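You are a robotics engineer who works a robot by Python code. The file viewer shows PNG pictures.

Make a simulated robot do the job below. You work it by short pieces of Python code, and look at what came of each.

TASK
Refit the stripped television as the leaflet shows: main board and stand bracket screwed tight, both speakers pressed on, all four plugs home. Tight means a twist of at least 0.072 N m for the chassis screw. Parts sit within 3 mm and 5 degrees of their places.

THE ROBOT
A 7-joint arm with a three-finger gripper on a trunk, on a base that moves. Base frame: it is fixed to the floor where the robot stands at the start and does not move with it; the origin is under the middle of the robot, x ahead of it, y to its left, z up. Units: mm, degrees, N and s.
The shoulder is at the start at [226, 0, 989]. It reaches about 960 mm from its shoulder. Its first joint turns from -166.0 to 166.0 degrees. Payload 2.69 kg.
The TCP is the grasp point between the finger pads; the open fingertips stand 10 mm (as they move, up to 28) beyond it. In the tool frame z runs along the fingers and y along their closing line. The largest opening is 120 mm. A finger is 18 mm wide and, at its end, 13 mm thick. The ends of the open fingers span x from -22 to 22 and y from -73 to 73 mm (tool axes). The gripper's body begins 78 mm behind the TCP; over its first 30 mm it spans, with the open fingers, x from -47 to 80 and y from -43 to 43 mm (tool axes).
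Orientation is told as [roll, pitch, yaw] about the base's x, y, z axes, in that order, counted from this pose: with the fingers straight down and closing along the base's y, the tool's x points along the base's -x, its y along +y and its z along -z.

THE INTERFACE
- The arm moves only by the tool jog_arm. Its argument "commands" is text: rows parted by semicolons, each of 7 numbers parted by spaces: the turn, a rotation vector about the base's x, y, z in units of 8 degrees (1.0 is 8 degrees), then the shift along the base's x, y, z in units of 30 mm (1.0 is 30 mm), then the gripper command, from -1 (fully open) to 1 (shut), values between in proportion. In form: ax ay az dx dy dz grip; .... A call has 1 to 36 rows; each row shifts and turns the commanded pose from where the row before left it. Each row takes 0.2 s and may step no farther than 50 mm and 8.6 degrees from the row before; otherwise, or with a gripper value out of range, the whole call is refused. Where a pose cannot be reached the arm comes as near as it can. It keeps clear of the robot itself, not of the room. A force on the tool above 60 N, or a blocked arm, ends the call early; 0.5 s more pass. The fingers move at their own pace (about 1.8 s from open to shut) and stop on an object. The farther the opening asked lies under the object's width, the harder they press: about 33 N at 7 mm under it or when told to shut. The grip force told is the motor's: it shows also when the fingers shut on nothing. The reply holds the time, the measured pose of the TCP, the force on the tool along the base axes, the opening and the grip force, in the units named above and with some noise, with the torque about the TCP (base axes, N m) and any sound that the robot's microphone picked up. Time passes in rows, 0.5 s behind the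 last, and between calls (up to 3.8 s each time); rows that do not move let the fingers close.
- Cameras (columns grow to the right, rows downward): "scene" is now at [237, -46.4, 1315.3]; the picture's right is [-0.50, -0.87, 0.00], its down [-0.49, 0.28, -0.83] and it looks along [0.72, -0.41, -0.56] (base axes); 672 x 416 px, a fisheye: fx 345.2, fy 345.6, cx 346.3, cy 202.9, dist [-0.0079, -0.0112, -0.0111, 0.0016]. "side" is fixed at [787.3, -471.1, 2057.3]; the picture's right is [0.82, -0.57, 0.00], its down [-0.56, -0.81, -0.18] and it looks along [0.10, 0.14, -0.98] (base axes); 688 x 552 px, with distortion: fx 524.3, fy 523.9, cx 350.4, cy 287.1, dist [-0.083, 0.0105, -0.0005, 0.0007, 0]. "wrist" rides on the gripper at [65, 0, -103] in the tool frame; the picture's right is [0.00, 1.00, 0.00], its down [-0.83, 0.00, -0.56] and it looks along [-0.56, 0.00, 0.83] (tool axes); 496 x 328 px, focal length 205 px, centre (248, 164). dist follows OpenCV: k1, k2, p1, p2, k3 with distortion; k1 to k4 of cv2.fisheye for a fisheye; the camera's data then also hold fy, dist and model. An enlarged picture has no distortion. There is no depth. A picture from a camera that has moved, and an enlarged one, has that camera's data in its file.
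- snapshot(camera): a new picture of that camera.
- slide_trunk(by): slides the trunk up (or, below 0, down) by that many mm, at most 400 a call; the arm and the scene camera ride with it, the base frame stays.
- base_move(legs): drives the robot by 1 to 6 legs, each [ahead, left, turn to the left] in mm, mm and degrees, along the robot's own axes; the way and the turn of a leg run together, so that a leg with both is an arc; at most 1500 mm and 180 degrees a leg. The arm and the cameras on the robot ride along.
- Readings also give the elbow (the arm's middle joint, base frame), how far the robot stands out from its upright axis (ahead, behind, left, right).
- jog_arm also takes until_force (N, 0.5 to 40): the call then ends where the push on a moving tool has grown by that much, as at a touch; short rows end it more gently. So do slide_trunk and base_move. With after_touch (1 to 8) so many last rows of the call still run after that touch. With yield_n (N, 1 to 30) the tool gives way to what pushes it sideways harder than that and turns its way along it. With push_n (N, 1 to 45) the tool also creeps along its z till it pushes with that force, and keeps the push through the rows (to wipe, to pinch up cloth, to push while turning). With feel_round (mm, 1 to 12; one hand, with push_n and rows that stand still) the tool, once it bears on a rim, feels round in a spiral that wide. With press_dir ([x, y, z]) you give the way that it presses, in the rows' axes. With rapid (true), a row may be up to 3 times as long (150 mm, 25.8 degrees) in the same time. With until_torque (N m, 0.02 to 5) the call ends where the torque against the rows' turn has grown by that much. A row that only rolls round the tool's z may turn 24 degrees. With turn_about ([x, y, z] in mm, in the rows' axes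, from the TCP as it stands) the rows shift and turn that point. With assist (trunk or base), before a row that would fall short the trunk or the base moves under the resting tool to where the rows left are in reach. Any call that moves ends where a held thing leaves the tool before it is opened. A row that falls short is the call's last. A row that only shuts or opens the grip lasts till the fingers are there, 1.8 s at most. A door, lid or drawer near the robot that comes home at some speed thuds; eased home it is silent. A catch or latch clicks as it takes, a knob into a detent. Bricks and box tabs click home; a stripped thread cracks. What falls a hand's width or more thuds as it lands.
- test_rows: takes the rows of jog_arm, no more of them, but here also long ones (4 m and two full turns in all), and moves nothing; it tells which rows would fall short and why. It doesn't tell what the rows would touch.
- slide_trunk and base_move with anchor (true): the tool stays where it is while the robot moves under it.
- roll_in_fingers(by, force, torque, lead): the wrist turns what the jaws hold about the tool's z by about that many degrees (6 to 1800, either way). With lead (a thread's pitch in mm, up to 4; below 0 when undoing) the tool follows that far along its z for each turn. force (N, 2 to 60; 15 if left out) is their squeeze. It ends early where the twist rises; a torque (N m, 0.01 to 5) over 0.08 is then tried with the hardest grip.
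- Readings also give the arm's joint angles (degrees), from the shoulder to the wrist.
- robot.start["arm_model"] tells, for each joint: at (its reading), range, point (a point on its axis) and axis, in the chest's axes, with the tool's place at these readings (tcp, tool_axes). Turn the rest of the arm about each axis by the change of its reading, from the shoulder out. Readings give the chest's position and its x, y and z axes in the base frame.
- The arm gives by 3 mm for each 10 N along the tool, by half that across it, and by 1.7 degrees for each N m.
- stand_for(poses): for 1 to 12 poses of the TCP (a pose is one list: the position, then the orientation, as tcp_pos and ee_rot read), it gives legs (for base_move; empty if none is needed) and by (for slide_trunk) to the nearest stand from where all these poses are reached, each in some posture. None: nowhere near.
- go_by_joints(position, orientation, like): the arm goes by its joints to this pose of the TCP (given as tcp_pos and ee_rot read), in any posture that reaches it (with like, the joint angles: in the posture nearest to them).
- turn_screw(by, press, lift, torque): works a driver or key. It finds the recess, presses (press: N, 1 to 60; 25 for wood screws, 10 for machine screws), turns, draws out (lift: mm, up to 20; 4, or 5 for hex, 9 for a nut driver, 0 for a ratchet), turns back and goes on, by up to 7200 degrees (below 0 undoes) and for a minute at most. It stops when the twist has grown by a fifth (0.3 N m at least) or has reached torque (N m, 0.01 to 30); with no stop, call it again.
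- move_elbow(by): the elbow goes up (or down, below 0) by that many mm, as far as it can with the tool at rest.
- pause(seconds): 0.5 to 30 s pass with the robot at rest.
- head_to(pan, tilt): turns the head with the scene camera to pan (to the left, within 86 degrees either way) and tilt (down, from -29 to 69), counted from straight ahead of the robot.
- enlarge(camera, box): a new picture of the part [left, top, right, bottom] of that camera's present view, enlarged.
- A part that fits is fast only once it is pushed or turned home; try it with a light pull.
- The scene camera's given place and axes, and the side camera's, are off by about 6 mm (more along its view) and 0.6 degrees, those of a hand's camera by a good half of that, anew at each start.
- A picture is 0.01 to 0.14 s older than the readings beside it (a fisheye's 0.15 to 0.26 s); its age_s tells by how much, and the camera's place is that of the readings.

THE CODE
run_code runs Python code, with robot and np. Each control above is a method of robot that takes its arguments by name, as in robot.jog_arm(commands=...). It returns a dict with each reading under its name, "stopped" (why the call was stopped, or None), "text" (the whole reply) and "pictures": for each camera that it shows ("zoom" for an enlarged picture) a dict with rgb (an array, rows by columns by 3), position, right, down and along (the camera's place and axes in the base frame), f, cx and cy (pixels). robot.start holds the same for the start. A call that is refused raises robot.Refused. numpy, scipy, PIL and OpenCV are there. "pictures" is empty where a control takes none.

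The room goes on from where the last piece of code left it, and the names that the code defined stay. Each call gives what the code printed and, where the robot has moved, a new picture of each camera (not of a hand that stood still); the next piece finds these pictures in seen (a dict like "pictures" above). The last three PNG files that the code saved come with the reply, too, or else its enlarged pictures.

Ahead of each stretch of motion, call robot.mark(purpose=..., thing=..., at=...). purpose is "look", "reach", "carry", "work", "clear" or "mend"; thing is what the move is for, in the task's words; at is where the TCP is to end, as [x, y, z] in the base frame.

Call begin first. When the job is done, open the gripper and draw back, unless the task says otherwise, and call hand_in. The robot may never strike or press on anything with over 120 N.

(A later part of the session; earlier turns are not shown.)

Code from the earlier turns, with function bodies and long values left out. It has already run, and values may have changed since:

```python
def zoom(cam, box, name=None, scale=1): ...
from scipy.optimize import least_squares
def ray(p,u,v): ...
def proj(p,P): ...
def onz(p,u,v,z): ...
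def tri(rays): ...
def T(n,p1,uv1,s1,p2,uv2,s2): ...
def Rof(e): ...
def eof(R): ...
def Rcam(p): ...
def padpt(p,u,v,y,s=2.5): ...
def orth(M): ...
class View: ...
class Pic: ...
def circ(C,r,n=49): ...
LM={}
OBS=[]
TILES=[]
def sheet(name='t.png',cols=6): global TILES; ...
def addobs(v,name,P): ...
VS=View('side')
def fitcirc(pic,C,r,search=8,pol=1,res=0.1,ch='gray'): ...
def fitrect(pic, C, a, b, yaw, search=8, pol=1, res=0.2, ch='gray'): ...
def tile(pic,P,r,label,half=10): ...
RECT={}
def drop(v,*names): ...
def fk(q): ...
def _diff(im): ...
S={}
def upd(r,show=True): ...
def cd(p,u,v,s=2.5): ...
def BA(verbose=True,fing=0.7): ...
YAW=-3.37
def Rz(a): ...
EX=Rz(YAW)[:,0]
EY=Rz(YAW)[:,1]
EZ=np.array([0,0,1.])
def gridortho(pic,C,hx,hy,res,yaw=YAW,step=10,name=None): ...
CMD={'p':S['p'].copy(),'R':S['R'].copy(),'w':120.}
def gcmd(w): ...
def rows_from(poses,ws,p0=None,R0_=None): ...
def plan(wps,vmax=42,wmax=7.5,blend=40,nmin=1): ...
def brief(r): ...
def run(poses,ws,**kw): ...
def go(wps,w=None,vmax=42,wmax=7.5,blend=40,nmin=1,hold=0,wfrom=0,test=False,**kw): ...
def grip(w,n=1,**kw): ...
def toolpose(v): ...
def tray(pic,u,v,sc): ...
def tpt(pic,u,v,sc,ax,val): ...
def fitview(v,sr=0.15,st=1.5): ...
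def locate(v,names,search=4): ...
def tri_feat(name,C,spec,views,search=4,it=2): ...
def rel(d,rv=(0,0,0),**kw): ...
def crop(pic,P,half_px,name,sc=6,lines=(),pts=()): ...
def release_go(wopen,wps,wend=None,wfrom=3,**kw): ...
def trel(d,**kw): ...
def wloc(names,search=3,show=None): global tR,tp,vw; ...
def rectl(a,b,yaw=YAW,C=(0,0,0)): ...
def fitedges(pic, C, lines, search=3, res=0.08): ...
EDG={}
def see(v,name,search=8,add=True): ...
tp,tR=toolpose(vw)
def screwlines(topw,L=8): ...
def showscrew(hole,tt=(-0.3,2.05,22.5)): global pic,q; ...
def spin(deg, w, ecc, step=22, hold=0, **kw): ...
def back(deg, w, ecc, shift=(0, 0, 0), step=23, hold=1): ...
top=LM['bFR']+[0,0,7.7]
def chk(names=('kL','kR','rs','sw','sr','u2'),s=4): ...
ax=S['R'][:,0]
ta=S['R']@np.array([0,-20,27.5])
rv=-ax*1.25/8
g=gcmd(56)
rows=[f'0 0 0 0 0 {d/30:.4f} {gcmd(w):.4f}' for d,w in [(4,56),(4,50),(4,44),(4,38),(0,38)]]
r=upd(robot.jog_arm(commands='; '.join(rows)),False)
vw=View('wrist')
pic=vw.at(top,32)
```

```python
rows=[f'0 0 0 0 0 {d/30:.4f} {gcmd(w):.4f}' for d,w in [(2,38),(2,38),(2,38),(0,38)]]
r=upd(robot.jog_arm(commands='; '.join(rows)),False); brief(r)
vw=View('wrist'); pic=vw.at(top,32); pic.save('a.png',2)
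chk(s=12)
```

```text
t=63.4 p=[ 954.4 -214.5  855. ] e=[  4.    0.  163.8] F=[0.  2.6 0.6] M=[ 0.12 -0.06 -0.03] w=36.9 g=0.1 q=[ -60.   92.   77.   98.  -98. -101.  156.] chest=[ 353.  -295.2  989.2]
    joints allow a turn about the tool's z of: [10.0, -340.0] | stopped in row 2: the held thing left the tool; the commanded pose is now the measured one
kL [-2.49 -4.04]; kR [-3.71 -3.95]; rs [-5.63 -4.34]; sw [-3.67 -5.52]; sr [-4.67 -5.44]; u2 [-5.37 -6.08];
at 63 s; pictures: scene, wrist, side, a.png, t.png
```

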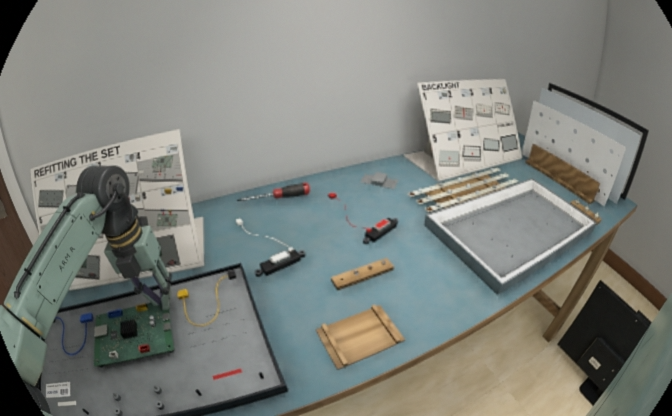

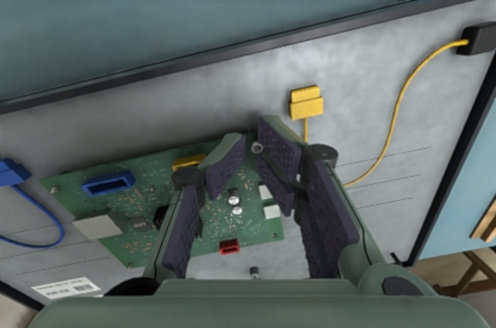

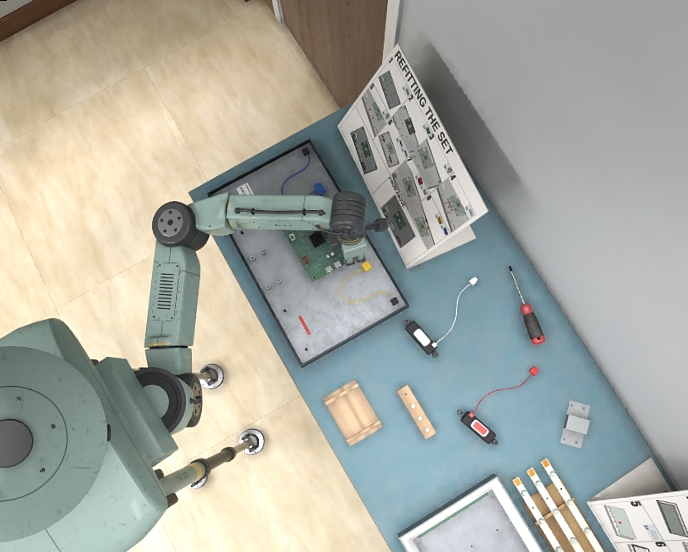

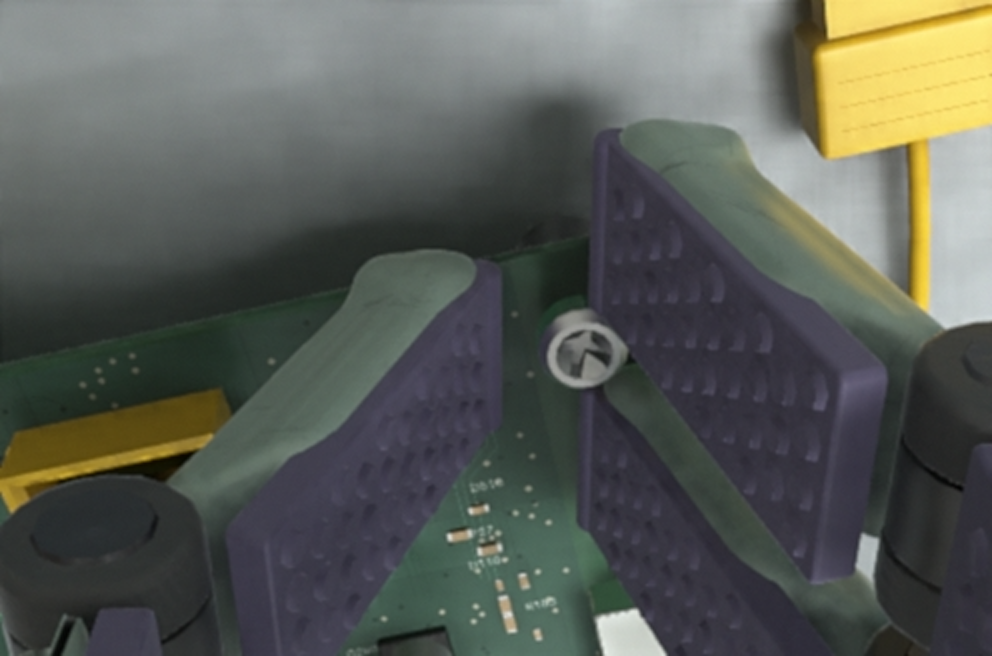

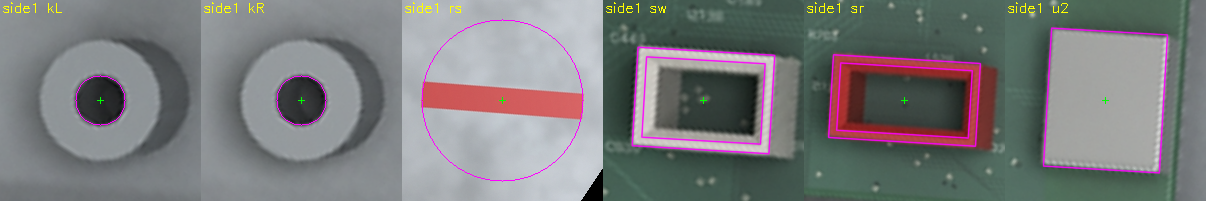

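```python
rows=[f'0 0 0 0 {-0.3/30:.4f} {d/30:.4f} {gcmd(w):.4f}' for d,w in [(2,38),(2,38),(2,38),(0,38)]]
r=upd(robot.jog_arm(commands='; '.join(rows)),False); brief(r)
vw=View('wrist'); pic=vw.at(top,32); pic.save('a.png',2)
chk(s=12)
```

```text
t=64.3 p=[ 955.4 -211.9  856. ] e=[  3.9  -0.4 164.3] F=[ 1.9  8.8 -7.8] M=[ 0.3  -0.12  0.02] w=38.6 g=0.1 q=[ -60.   92.   77.   98.  -98. -101.  156.] chest=[ 353.6 -295.7  988.9]
    joints allow a turn about the tool's z of: [10.0, -340.0]
kL [-2.56 -4.18]; kR [-3.83 -4.11]; rs [-5.82 -4.51]; sw [-3.76 -5.74]; sr [-4.79 -5.65]; u2 [-5.5 -6.3];
at 64 s; pictures: scene, wrist, side, a.png, t.png
```

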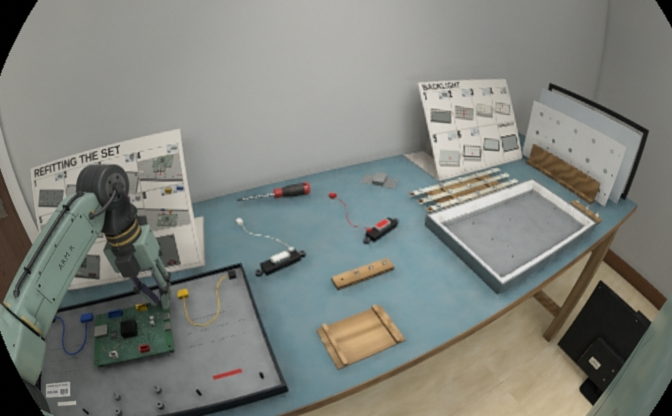

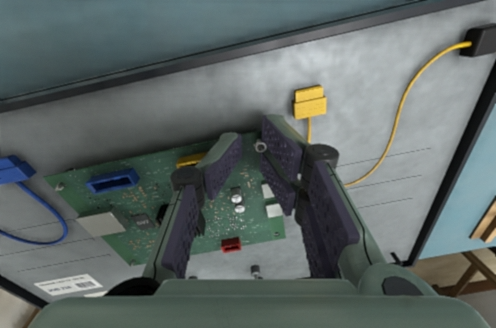

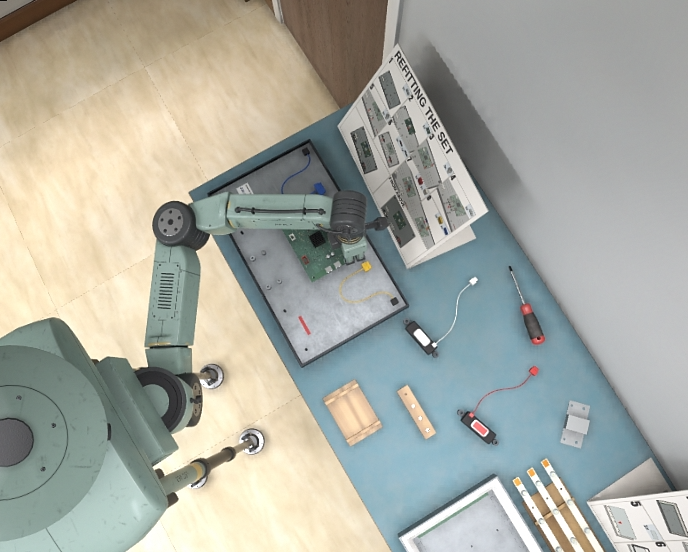

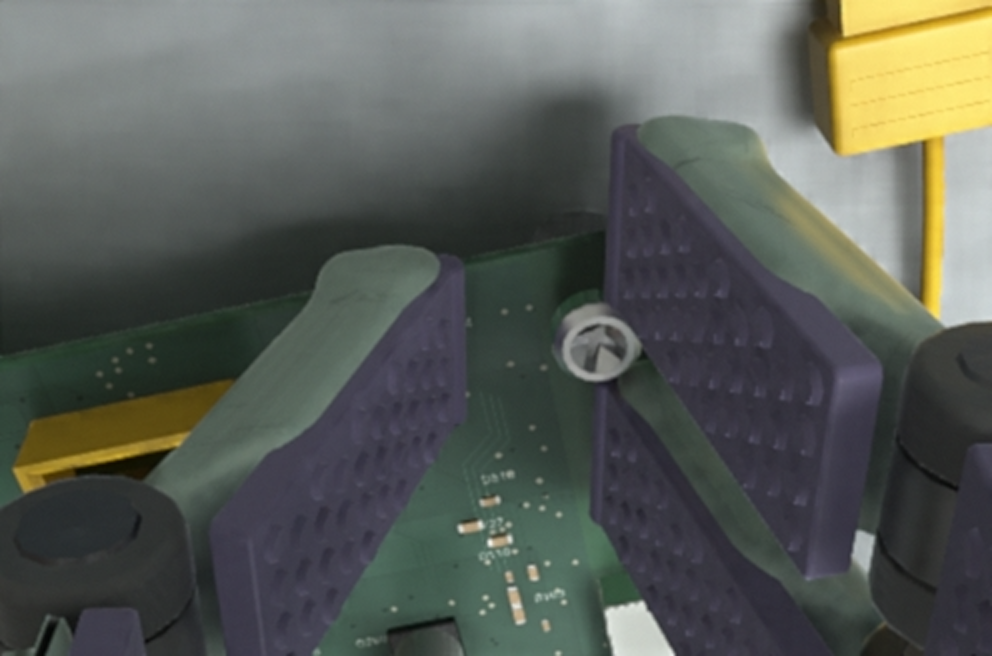

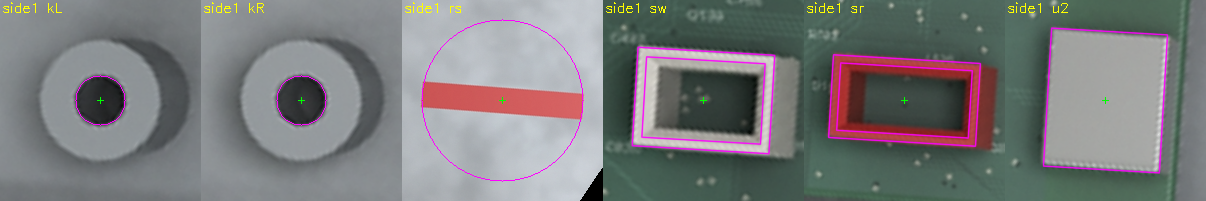

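```python
ax=S['R'][:,1]; ta=S['R']@np.array([-10,8,27]); rv=ax*2.0/8; g=gcmd(38)
r=upd(robot.jog_arm(commands='; '.join([f'{rv[0]:.5f} {rv[1]:.5f} {rv[2]:.5f} 0 0 0 {g:.4f}']*5+[f'0 0 0 0 0 0 {g:.4f}']),turn_about=[float(x) for x in ta]),False); brief(r)
vw=View('wrist'); pic=vw.at(top,32); pic.save('a.png',2)
chk(s=12)
```

```text
t=65.7 p=[ 949.4 -214.9  862.2] e=[  4.3  10.2 164.7] F=[-0.5  0.3  0.7] M=[-0.01  0.01  0.  ] w=39.6 g=0.1 q=[-66.  89.  74. 107. -94. -95. 154.] chest=[ 352.3 -294.5  988.5]
    joints allow a turn about the tool's z of: [10.0, -330.0]
kL [-2.73 -4.83]; kR [-4.16 -4.72]; rs [-6.4  -5.18]; sw [-4.   -6.67]; sr [-5.12 -6.51]; u2 [-5.93 -7.23];
at 66 s; pictures: scene, wrist, side, a.png, t.png
```

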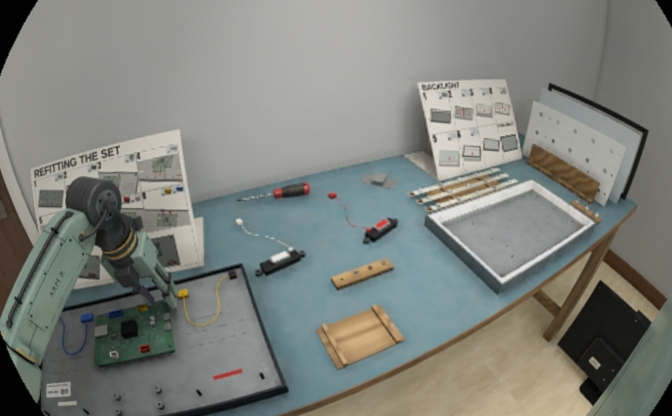

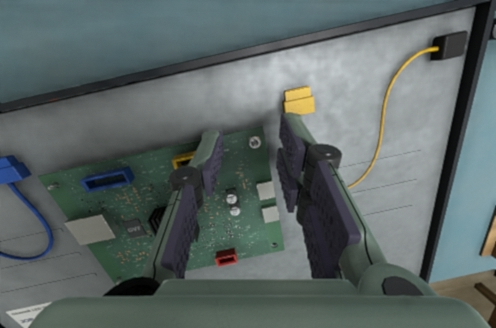

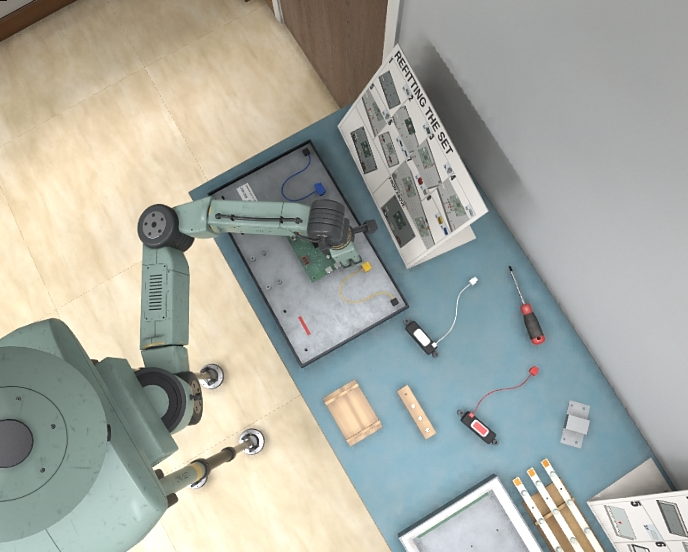

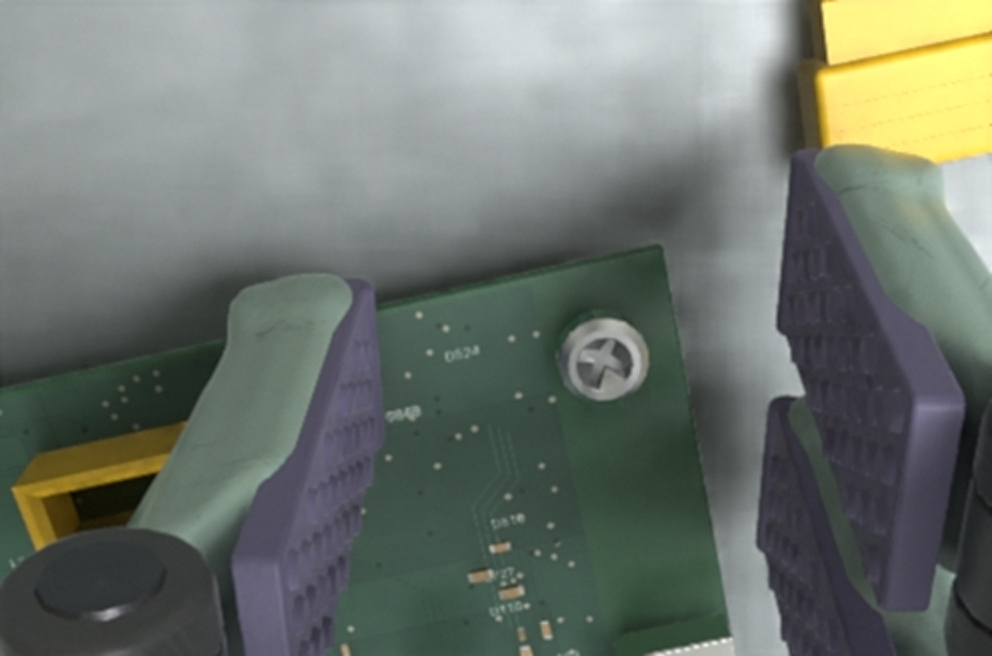

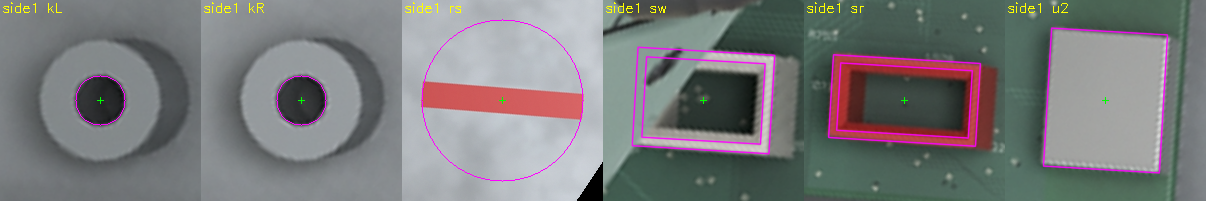

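```python
LM['pF']=LM['bFR']+EY*152; LM['pN']=LM['bNR']+EY*152; LM['qL']=LM['kL']+EX*30; LM['qR']=LM['kR']+EX*30
GRP={'ch':['bFR','bNR','kL','kR','rs','ws','pF','pN','qL','qR'],'bd':['sb','sy','sw','sr','u1','u2']}
def rigid2(A,B):
    ca,cb=A.mean(0),B.mean(0); a,b=A-ca,B-cb; th=np.degrees(np.arctan2((a[:,0]*b[:,1]-a[:,1]*b[:,0]).sum(),(a[:,:2]*b[:,:2]).sum()))
    return th,(lambda P:(P-ca)@Rz(th).T+cb)
def movegrp(g,th,f):
    for k in GRP[g]:
        z=LM[k][2]; LM[k]=f(LM[k]); LM[k][2]=z
        if k in EDG: EDG[k]=[l@Rz(th).T for l in EDG[k]]
        if k in RECT: a=list(RECT[k]); a[2]+=th; RECT[k]=tuple(a)
def refresh(g,names,s=3,also=None):
    global YAW,EX,EY
    A=np.array([LM[k] for k in names]); B=np.array([see(VS,k,s,False) for k in names]); th,f=rigid2(A,B)
    print(g,'turn',round(th,2),'shift',(B-A).mean(0)[:2],'res',np.linalg.norm(f(A)-B,axis=1))
    if np.linalg.norm(f(A)-B,axis=1).max()>0.4: print('NOT applied'); return
    movegrp(g,th,f)
    if also: movegrp(also,th,f)
    d=LM['ws']-LM['rs']; YAW=np.degrees(np.arctan2(-d[0],d[1])); EX,EY=Rz(YAW)[:,0],Rz(YAW)[:,1]
refresh('ch',['kL','kR','rs'],10); refresh('bd',['sr','u2','u1','sw'],10); print(YAW); TILES.clear()
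wloc(['sb','sr','u1','u2'],show='bFR')
vc=View('scene'); locate(vc,['kL','kR','rs','sr','u2'],3)
top=LM['bFR']+[0,0,7.7]; pic=vw.at(top,12); P,_=fitcirc(pic,top,2.9,2,1); tile(pic,P,2.9,'top'); sheet()
o=vw.pose()[0]; print(tri([(o,(P-o)/np.linalg.norm(P-o)),(LM['bFR'],EZ)]), LM['bFR'])
crop(vc.at(top,12),top,70,'a.png',6,lines=[circ(top,3.6),circ(top-[0,0,4.5],4.5)]);
```

```text
ch turn -1.02 shift [-4.43 -4.91] res [0.03 0.01 0.04]
bd turn -1.0 shift [-5.26 -7.02] res [0.1  0.07 0.06 0.04]
-4.49821584637367
view wrist 42 d [ 0.03  0.09 -0.    2.03  0.43  1.03] {'sb': 0.03, 'sr': 0.08, 'u1': 0.08, 'u2': 0.03}
tool [ 948.9  -214.58  861.44] [  4.46   9.97 164.93] cmd-tool [ 8.1   7.38 -6.84]
bFR [-1.36  2.46 36.04]
view scene 43 d [ 0.01  0.    0.02 -0.09 -0.04  0.1 ] {'kL': 0.01, 'kR': 0.02, 'rs': 0.02, 'sr': 0.08, 'u2': 0.07}
(array([ 952.22, -220.91,  833.86]), [np.float64(0.0036877744134332082), np.float64(0.003687774413426857)]) [ 952.22 -220.92  826.01]
at 66 s; pictures: t.png, a.png
```

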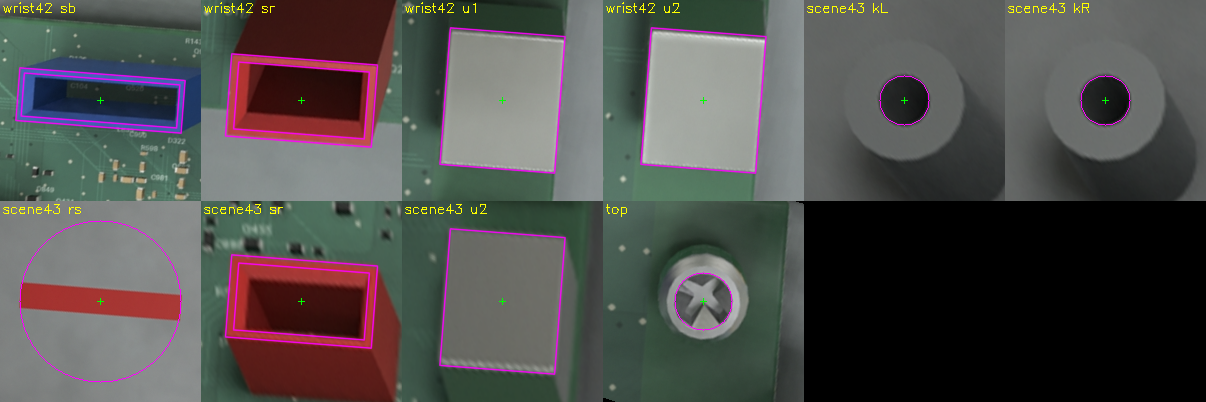

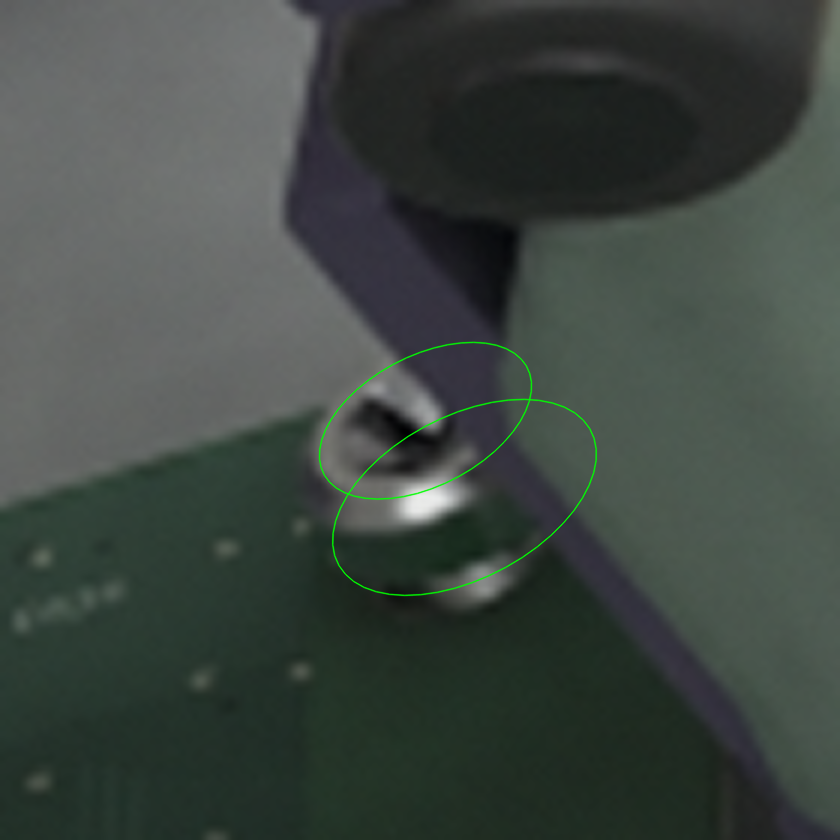

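```python
def runp(poses,ws,piv,**kw):
    piv=np.array(piv,float); pp=[(p+R@piv,R) for p,R in poses]; ta=CMD['R']@piv
    r=upd(robot.jog_arm(commands=rows_from(pp,ws,CMD['p']+ta,CMD['R']),turn_about=[float(x) for x in ta],**kw),False); brief(r)
    CMD['w']=ws[-1]
    if r['stopped']: CMD['p']=S['p'].copy(); CMD['R']=S['R'].copy()
    else: CMD['p'],CMD['R']=poses[-1][0].copy(),poses[-1][1].copy()
    return r
def at_piv(P,piv,R): return (np.array(P,float)-R@np.array(piv,float),R)
def rolls(P,piv,R,deg,step=23,dz=0):
    n=int(np.ceil(abs(deg)/step))
    return [at_piv(P+EZ*dz*i/n,piv,R@Rz(deg*i/n)) for i in range(1,n+1)]
def sync():
    CMD['p']=tp.copy()
CMD['p']=tp.copy(); CMD['R']=Rof([4.38,10.08,164.8])
TIP=27.5; PIV=np.array([6.5,1.0,TIP]); BT=1.6
robot.mark(purpose='work',thing='chassis screw',at=[952,-221,856])
Pg=LM['bFR']+[0,0,BT+1.6]; Ph=Pg+[0,0,6.5]; Ru=Rof([0,0,164.8])
Rm=Rof([2.2,5,164.8]); P0=CMD['p']+CMD['R']@PIV
poses=[at_piv((P0+Ph)/2+[0,0,1.5],PIV,Rm),at_piv(Ph,PIV,Ru)]+rolls(Ph,PIV,Ru,-303)
Re=poses[-1][1]; poses+=[at_piv(Pg+[0,0,2.5],PIV,Re),at_piv(Pg+[0,0,.5],PIV,Re),at_piv(Pg+[0,0,.5],PIV,Re)]
r=runp(poses,[17]*len(poses),PIV)
def headpos(hole,names,h=7.7,name='a.png'):
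    global pic
    wloc(names); top=LM[hole]+[0,0,h]; pic=vw.at(top,16); P,_=fitcirc(pic,top,2.9,1.5,1); o=vw.pose()[0]
    Q,e=tri([(o,(P-o)/np.linalg.norm(P-o)),(LM[hole],EZ)]); print('head height',(Q-LM[hole])[2].round(2),'miss',round(2*e[0],2),'hole in tool',tR.T@(LM[hole]-tp))
    tile(pic,P,2.9,'top'); sheet(); pic.save(name,1.6)
headpos('bFR',['u2','kR','kL'])
```

```text
Traceback (most recent call last):
  File "code50", line 22, in <module>
    r=runp(poses,[17]*len(poses),PIV)
  File "code50", line 4, in runp
    r=upd(robot.jog_arm(commands=rows_from(pp,ws,CMD['p']+ta,CMD['R']),turn_about=[float(x) for x in ta],**kw),False); brief(r)
          ~~~~~~~~~~~~~^^^^^^^^^^^^^^^^^^^^^^^^^^^^^^^^^^^^^^^^^^^^^^^^^^^^^^^^^^^^^^^^^^^^^^^^^^^^^^^^^^^^^^^
Refused: row 3 steps farther than a row can; nothing moved
at 66 s; pictures: scene, wrist, side
```

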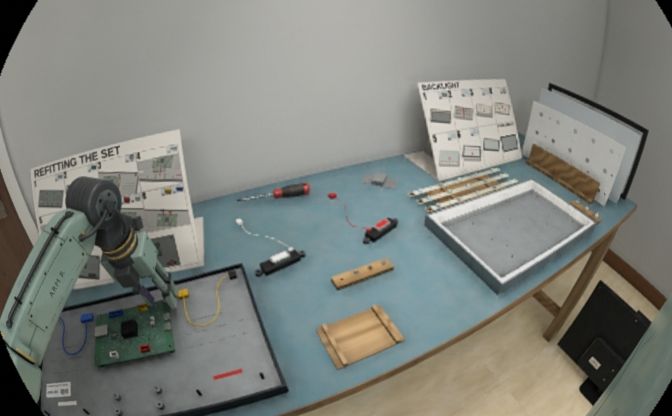

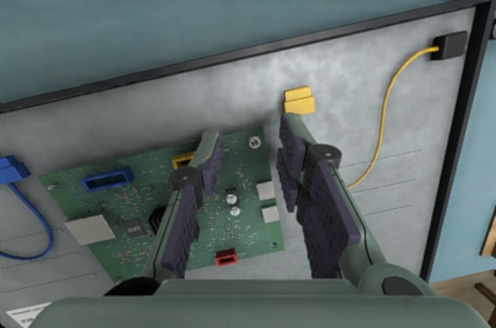

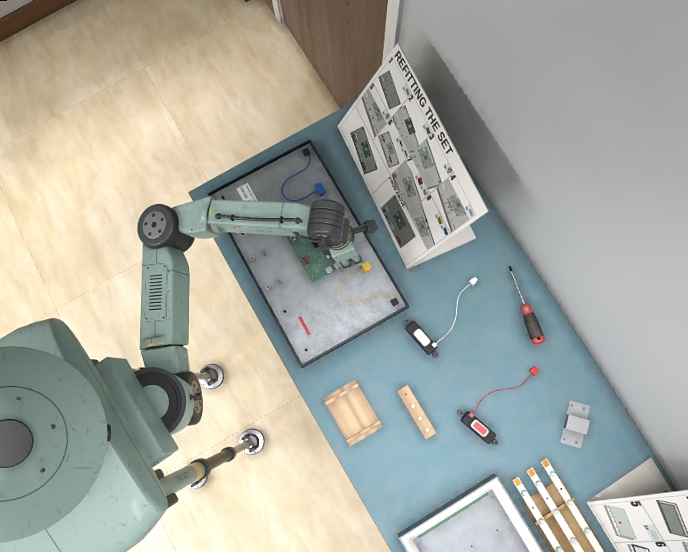

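```python
def headpos(hole,names,h=7.7,name='a.png'):
    global pic
    wloc(names); top=LM[hole]+[0,0,h]; pic=vw.at(top,16); P,_=fitcirc(pic,top,2.9,1.5,1); o=vw.pose()[0]
    Q,e=tri([(o,(P-o)/np.linalg.norm(P-o)),(LM[hole],EZ)]); print('head height',(Q-LM[hole])[2].round(2),'miss',round(2*e[0],2),'hole in tool',tR.T@(LM[hole]-tp))
    tile(pic,P,2.9,'top'); sheet(); pic.save(name,1.6)
r=runp(poses[:2],[17]*2,PIV)
r=runp(poses[2:],[17]*(len(poses)-2),PIV)
headpos('bFR',['u2','kR','kL'])
```

```text
t=66.6 p=[ 946.9 -218.7  864.1] e=[  0.2  -0.3 164.6] F=[-1.  -0.7 -0.4] M=[0.02 0.01 0.06] w=17.1 g=0.0 q=[ -59.   94.   77.  101.  -97. -102.  152.] chest=[ 352.4 -294.5  988.2]
    joints allow a turn about the tool's z of: [20.0, -330.0]
Traceback (most recent call last):
  File "code51", line 8, in <module>
    r=runp(poses[2:],[17]*(len(poses)-2),PIV)
  File "code50", line 4, in runp
    r=upd(robot.jog_arm(commands=rows_from(pp,ws,CMD['p']+ta,CMD['R']),turn_about=[float(x) for x in ta],**kw),False); brief(r)
          ~~~~~~~~~~~~~^^^^^^^^^^^^^^^^^^^^^^^^^^^^^^^^^^^^^^^^^^^^^^^^^^^^^^^^^^^^^^^^^^^^^^^^^^^^^^^^^^^^^^^
Refused: row 1 steps farther than a row can; nothing moved
at 67 s; pictures: scene, wrist, side
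```

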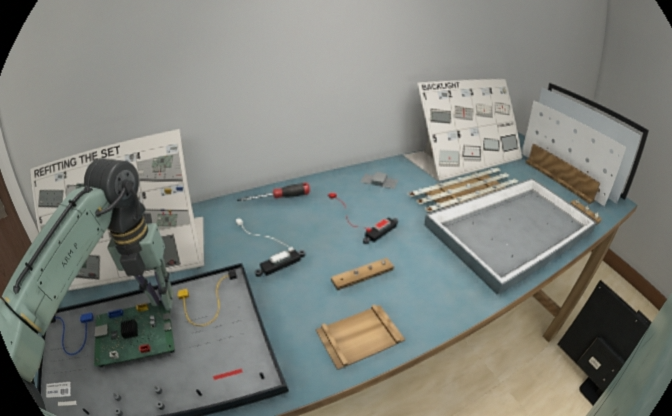

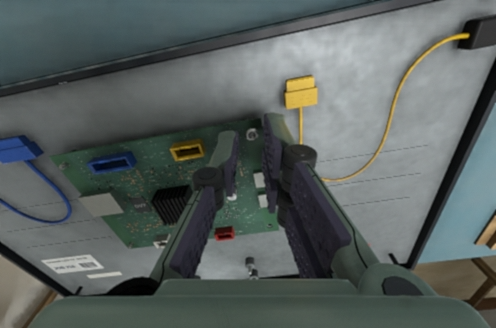

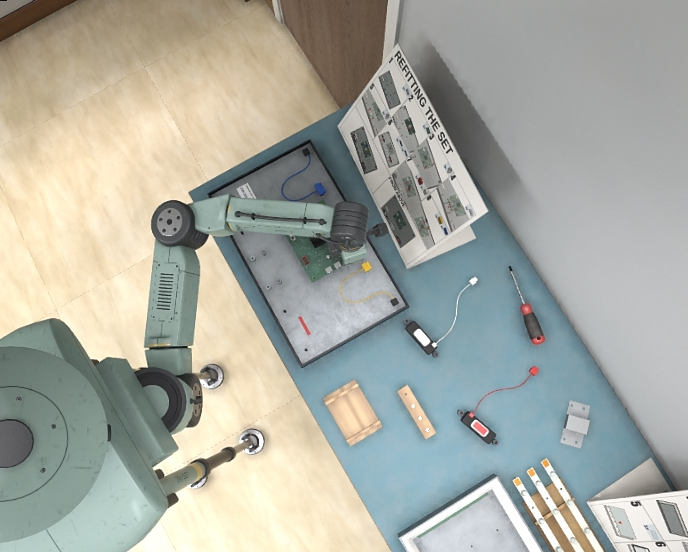

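```python
def rolls(P,piv,R,deg,step=16.9,dz=0):
    n=int(np.ceil(abs(deg)/step))
    return [at_piv(P+EZ*dz*i/n,piv,R@Rz(deg*i/n)) for i in range(1,n+1)]
poses=rolls(Ph,PIV,Ru,-303)
Re=poses[-1][1]; poses+=[at_piv(Pg+[0,0,2.5],PIV,Re),at_piv(Pg+[0,0,.3],PIV,Re),at_piv(Pg+[0,0,.3],PIV,Re)]
r=runp(poses,[17]*len(poses),PIV)
headpos('bFR',['u2','kR','kL'])
```

```text
t=70.9 p=[ 952.3 -215.1  857.5] e=[  0.    0.  107.5] F=[ 0.  -0.1  0.2] M=[0.01 0.03 0.01] w=17.1 g=0.0 q=[ -61.  108.   89.  100. -107.  -88. -147.] chest=[ 352.2 -294.6  988.5]
    joints allow a turn about the tool's z of: [320.0, -30.0]
view wrist 44 d [ 0.17  1.33  0.56 -0.84  3.58 -7.88] {'u2': 0.23, 'kR': 0.92, 'kL': 0.81}
tool [ 947.83 -210.74  849.27] [  1.2   -0.64 108.41] cmd-tool [ 3.36 -3.68  7.73]
head height 11.38 miss 0.13 hole in tool [11.31 -1.44 23.12]
at 71 s; pictures: scene, wrist, side, t.png, a.png
```

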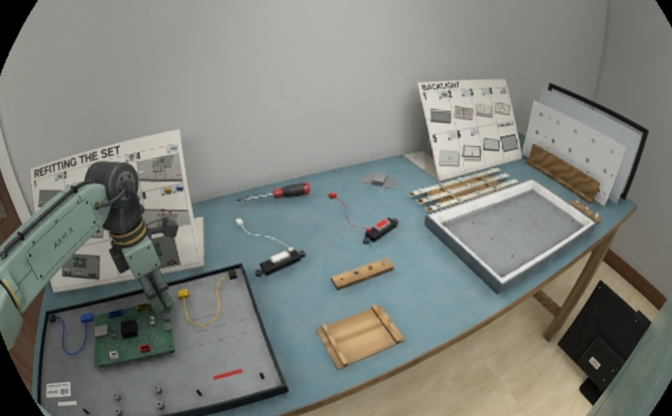

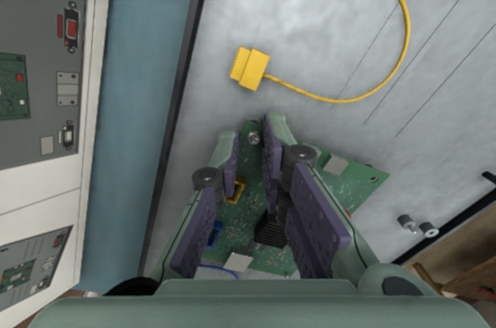

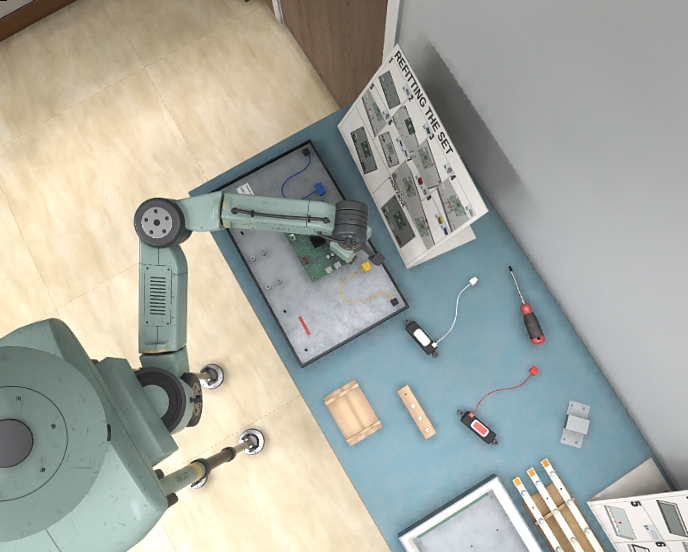

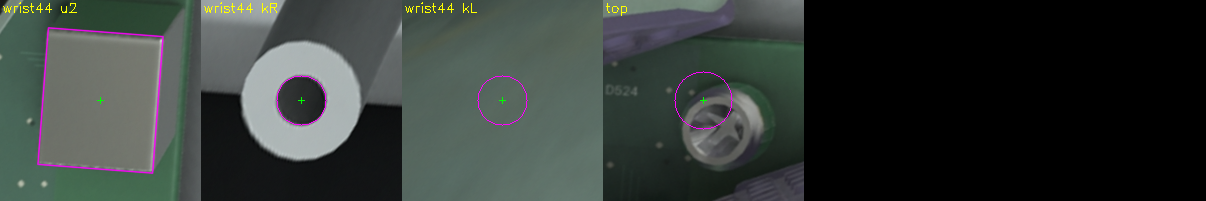

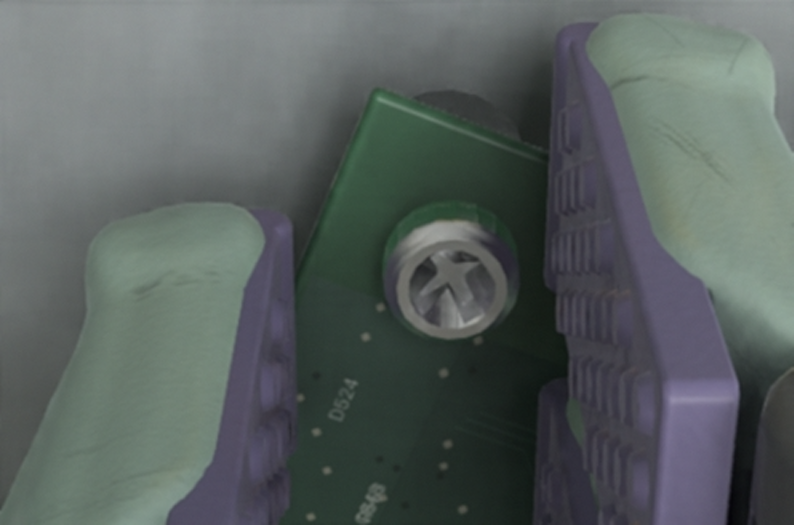

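```python
import itertools
def fitview(v,sr=0.12,st=1.3):
    ob=[o for o in OBS if o[0] is v]; best=None
    for k in range(len(ob),max(0,len(ob)-4),-1):
        for sub in itertools.combinations(ob,k):
            def res(x):
                v.d=x; o,R=v.pose()
                return np.concatenate([np.cross(LM[n]-o,R@d)/0.1 for _,n,d in sub]+[x[:3]/sr,x[3:]/st])
            s=least_squares(res,np.zeros(6)); c=s.cost+6*(len(ob)-k)
            if best is None or c<best[0]: best=(c,s.x.copy(),sub,res(s.x)[:-6].reshape(-1,3)*0.1)
        if best[0]<6*(len(ob)-k+1): break
    v.d=best[1]; OBS[:]=[o for o in OBS if o[0] is not v]
    print('view',v.cam,v.id,'d',v.d,{o[1]:float(np.linalg.norm(x).round(2)) for o,x in zip(best[2],best[3])},'of',len(ob))
def inview(v,P,m=12):
    uv,zz=v.pix(P); H,W=v.p['rgb'].shape[:2]; return zz>20 and m<uv[0]<W-m and m<uv[1]<(H-m if v.cam!='wrist' else 276)
def locate(v,names,search=4):
    for k in names:
        if inview(v,LM[k]): see(v,k,search)
    fitview(v)
headpos('bFR',['u2','kR','sy','sb'])
```

```text
view wrist 45 d [ 0.    0.03 -0.12  0.9  -0.61  1.06] {'u2': 0.04, 'kR': 0.03, 'sy': 0.03, 'sb': 0.01} of 4
tool [ 952.63 -214.97  857.55] [  0.01  -0.08 107.74] cmd-tool [-1.44  0.55 -0.54]
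head height 7.42 miss 0.04 hole in tool [ 5.58  2.19 31.54]
at 71 s; pictures: t.png, a.png
```

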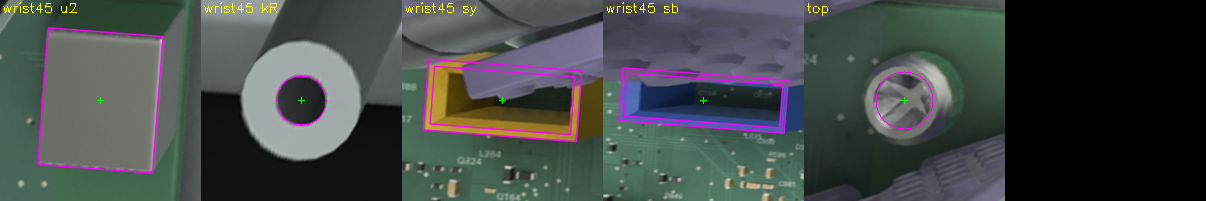

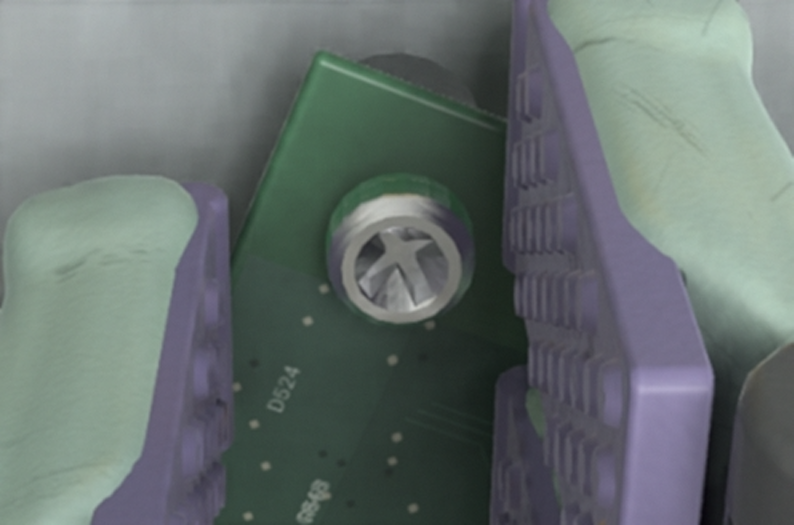

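```python
sync(); PIV=np.array([6.5,0.5,TIP]); Pg=LM['bFR']+[0,0,BT+1.4]
ps_=at_piv(Pg,PIV,CMD['R'])
r=runp([ps_]*4,[17,6.5,6.5,6.5],PIV)
headpos('bFR',['u2','u1','kR','kL'])
```

```text
t=72.2 p=[ 950.7 -215.5  856.4] e=[  0.    0.  107.6] F=[0.1 0.1 2.4] M=[ 0.01 -0.04 -0.03] w=9.1 g=22.0 q=[ -61.  107.   89.  101. -107.  -88. -147.] chest=[ 352.2 -294.6  988.5]
    mean force: [-0.16, -0.33, 2.78] | joints allow a turn about the tool's z of: [320.0, -30.0]
view wrist 46 d [ 0.02  0.01 -0.02  0.62  0.34  0.62] {'u2': 0.04, 'u1': 0.04, 'kR': 0.01} of 4
tool [ 950.55 -215.18  856.85] [ -0.08  -0.03 107.83] cmd-tool [ 0.16  0.61 -0.34]
head height 7.17 miss 0.21 hole in tool [ 5.99  0.2  30.84]
at 72 s; pictures: scene, wrist, side, t.png, a.png
```

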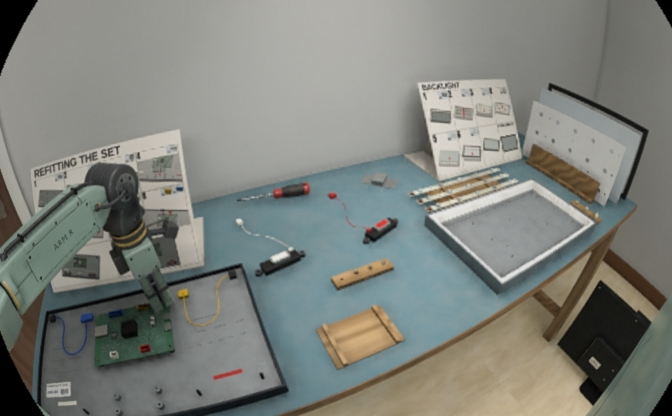

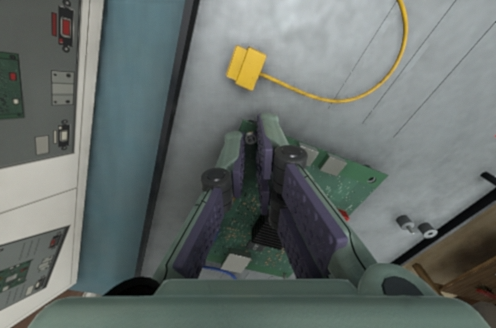

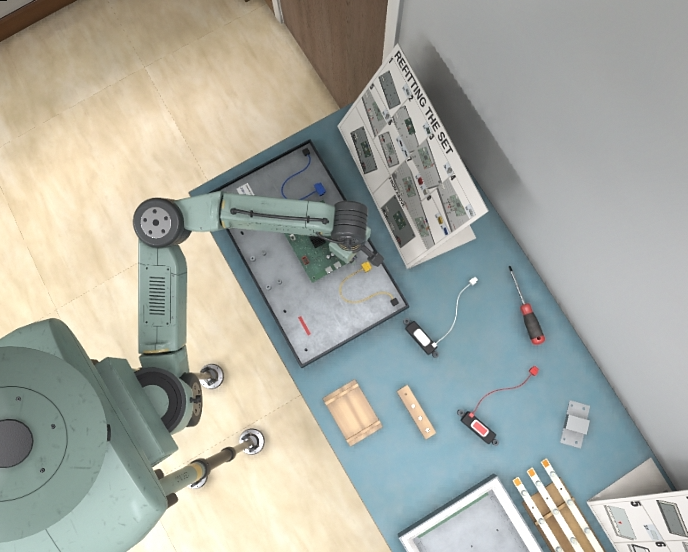

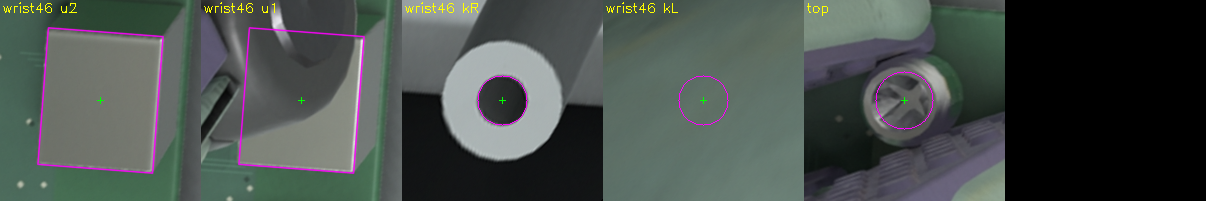

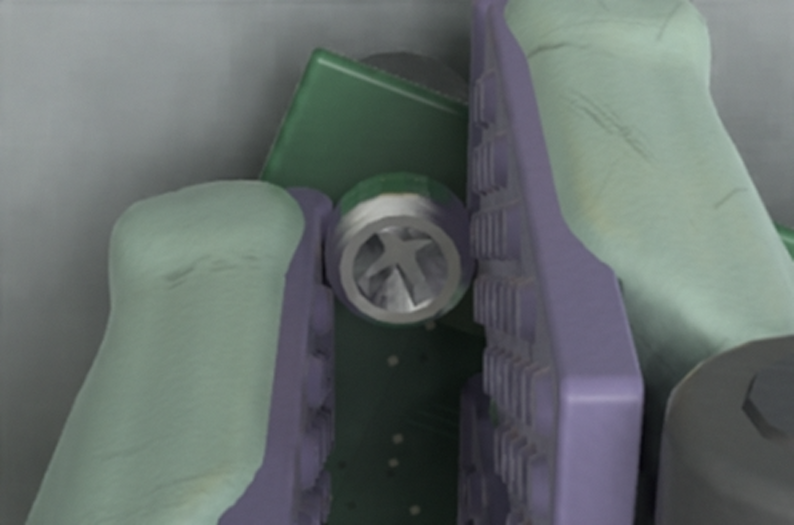

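```python
PIV=np.array([6.0,0.1,TIP]); P0=CMD['p']+CMD['R']@PIV
poses=rolls(P0,PIV,CMD['R'],300,dz=-0.5); poses+=[poses[-1]]
r=runp(poses,[6.5]*len(poses),PIV,until_torque=0.09)
headpos('bFR',['sy','sb','sr','sw'],7.0)
```

```text
t=73.0 p=[ 951.1 -214.6  857. ] e=[  0.2   0.  101.6] F=[-1.4 -0.4  0.9] M=[ 0.    0.02 -0.02] w=9.1 g=22.0 q=[ -61.  106.   88.  100. -106.  -89. -141.] chest=[ 352.2 -294.6  988.6]
    joints allow a turn about the tool's z of: [310.0, -30.0] | stopped in row 2: the torque grew by the amount asked; the commanded pose is now the measured one
view wrist 47 d [-0.01  0.05 -0.01 -0.03 -0.75  0.78] {'sy': 0.01, 'sb': 0.01, 'sr': 0.02} of 4
tool [ 951.22 -215.05  856.67] [  0.1   -0.07 101.86] cmd-tool [-0.12  0.45  0.33]
head height 7.02 miss 0.2 hole in tool [ 5.99  0.17 30.65]
at 73 s; pictures: scene, wrist, side, t.png, a.png
```

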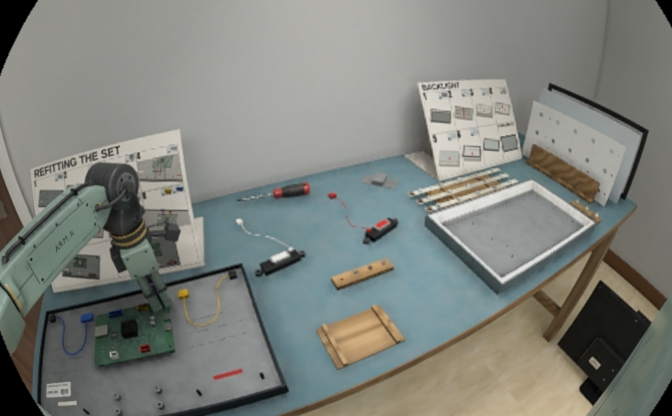

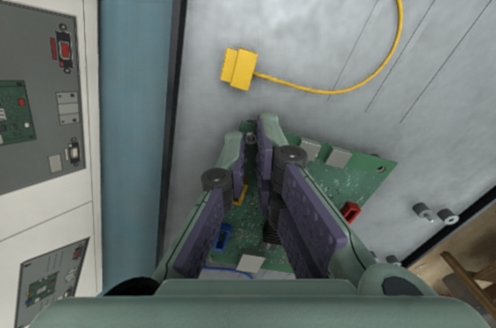

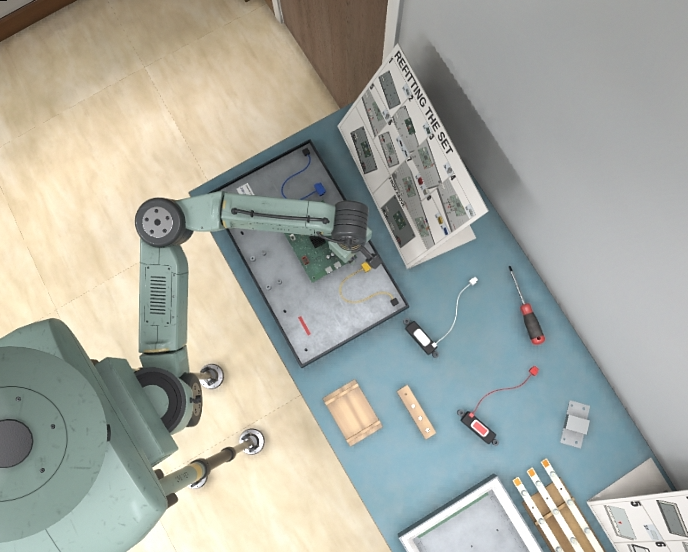

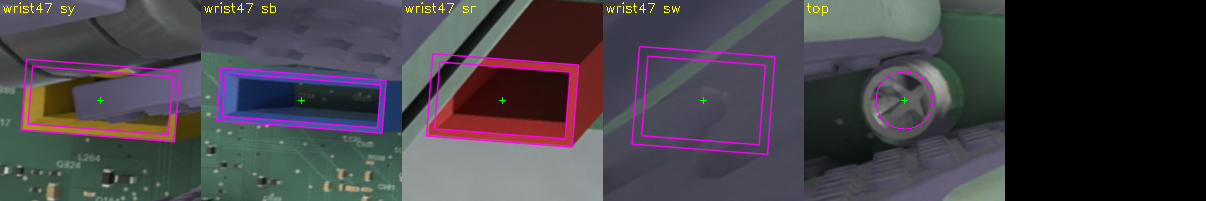

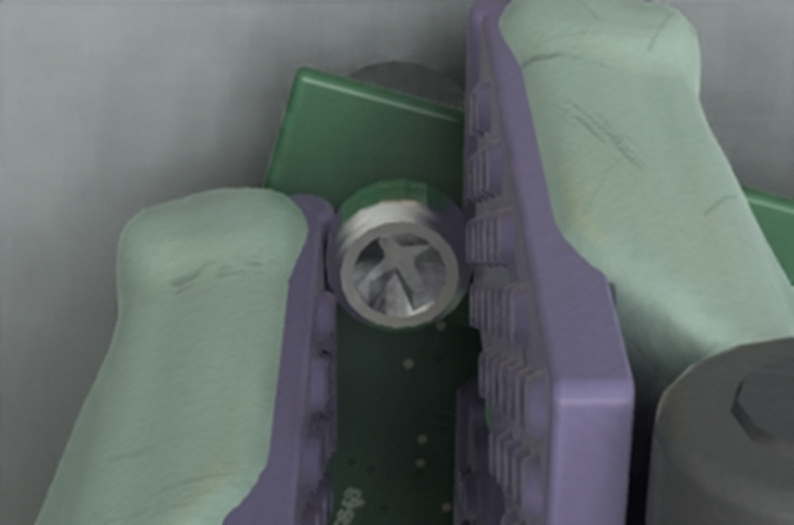

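```python
def rolls(P,piv,R,deg,step=16.9,dz=0,ramp=()):
    a=list(np.cumsum(ramp)); a0=a[-1] if a else 0; n=int(np.ceil((abs(deg)-a0)/step)); a+=list(a0+(abs(deg)-a0)*np.arange(1,n+1)/n)
    return [at_piv(P+EZ*dz*x/abs(deg),piv,R@Rz(np.sign(deg)*x)) for x in a]
def stroke(deg,w=6.5,tq=0.13,step=16.9,ramp=(5,11),dz=None,hold=1):
    CMD['R']=Rof([0,0,eof(CMD['R'])[2]]); P0=CMD['p']+CMD['R']@PIV
    poses=rolls(P0,PIV,CMD['R'],deg,step,-0.8*deg/360 if dz is None else dz,ramp); poses+=[poses[-1]]*hold
    r=runp(poses,[w]*len(poses),PIV,until_torque=tq)
    print('   twist about the screw',round(twist(r),3)); return r
def twist(r): return float((np.array(r['ft_torque'])-np.cross(Rof(r['ee_rot'])@PIV/1000,np.array(r['wrist_force'])))[2])
r=stroke(294)
headpos('bFR',['sy','sb','sr','sw'],7.0)
```

```text
t=74.8 p=[ 955.8 -216.2  855.6] e=[ 0.  -0.1 57.1] F=[ 0.  -1.1 -0.1] M=[0.01 0.05 0.03] w=9.1 g=23.0 q=[ -60.  103.   86.  100. -103.  -92.  -98.] chest=[ 352.3 -294.6  988.1]
    joints allow a turn about the tool's z of: [270.0, -80.0] | stopped in row 5: the torque grew by the amount asked; the commanded pose is now the measured one
   twist about the screw 0.026
view wrist 48 d [ 0.03  0.   -0.04  0.35  0.44  0.99] {'sr': 0.02, 'sw': 0.02} of 4
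tool [ 955.71 -216.02  856.78] [-0.04  0.   57.42] cmd-tool [ 0.09 -0.18 -1.18]
head height 6.03 miss 0.09 hole in tool [ 6.    0.32 30.78]
at 75 s; pictures: scene, wrist, side, t.png, a.png
```

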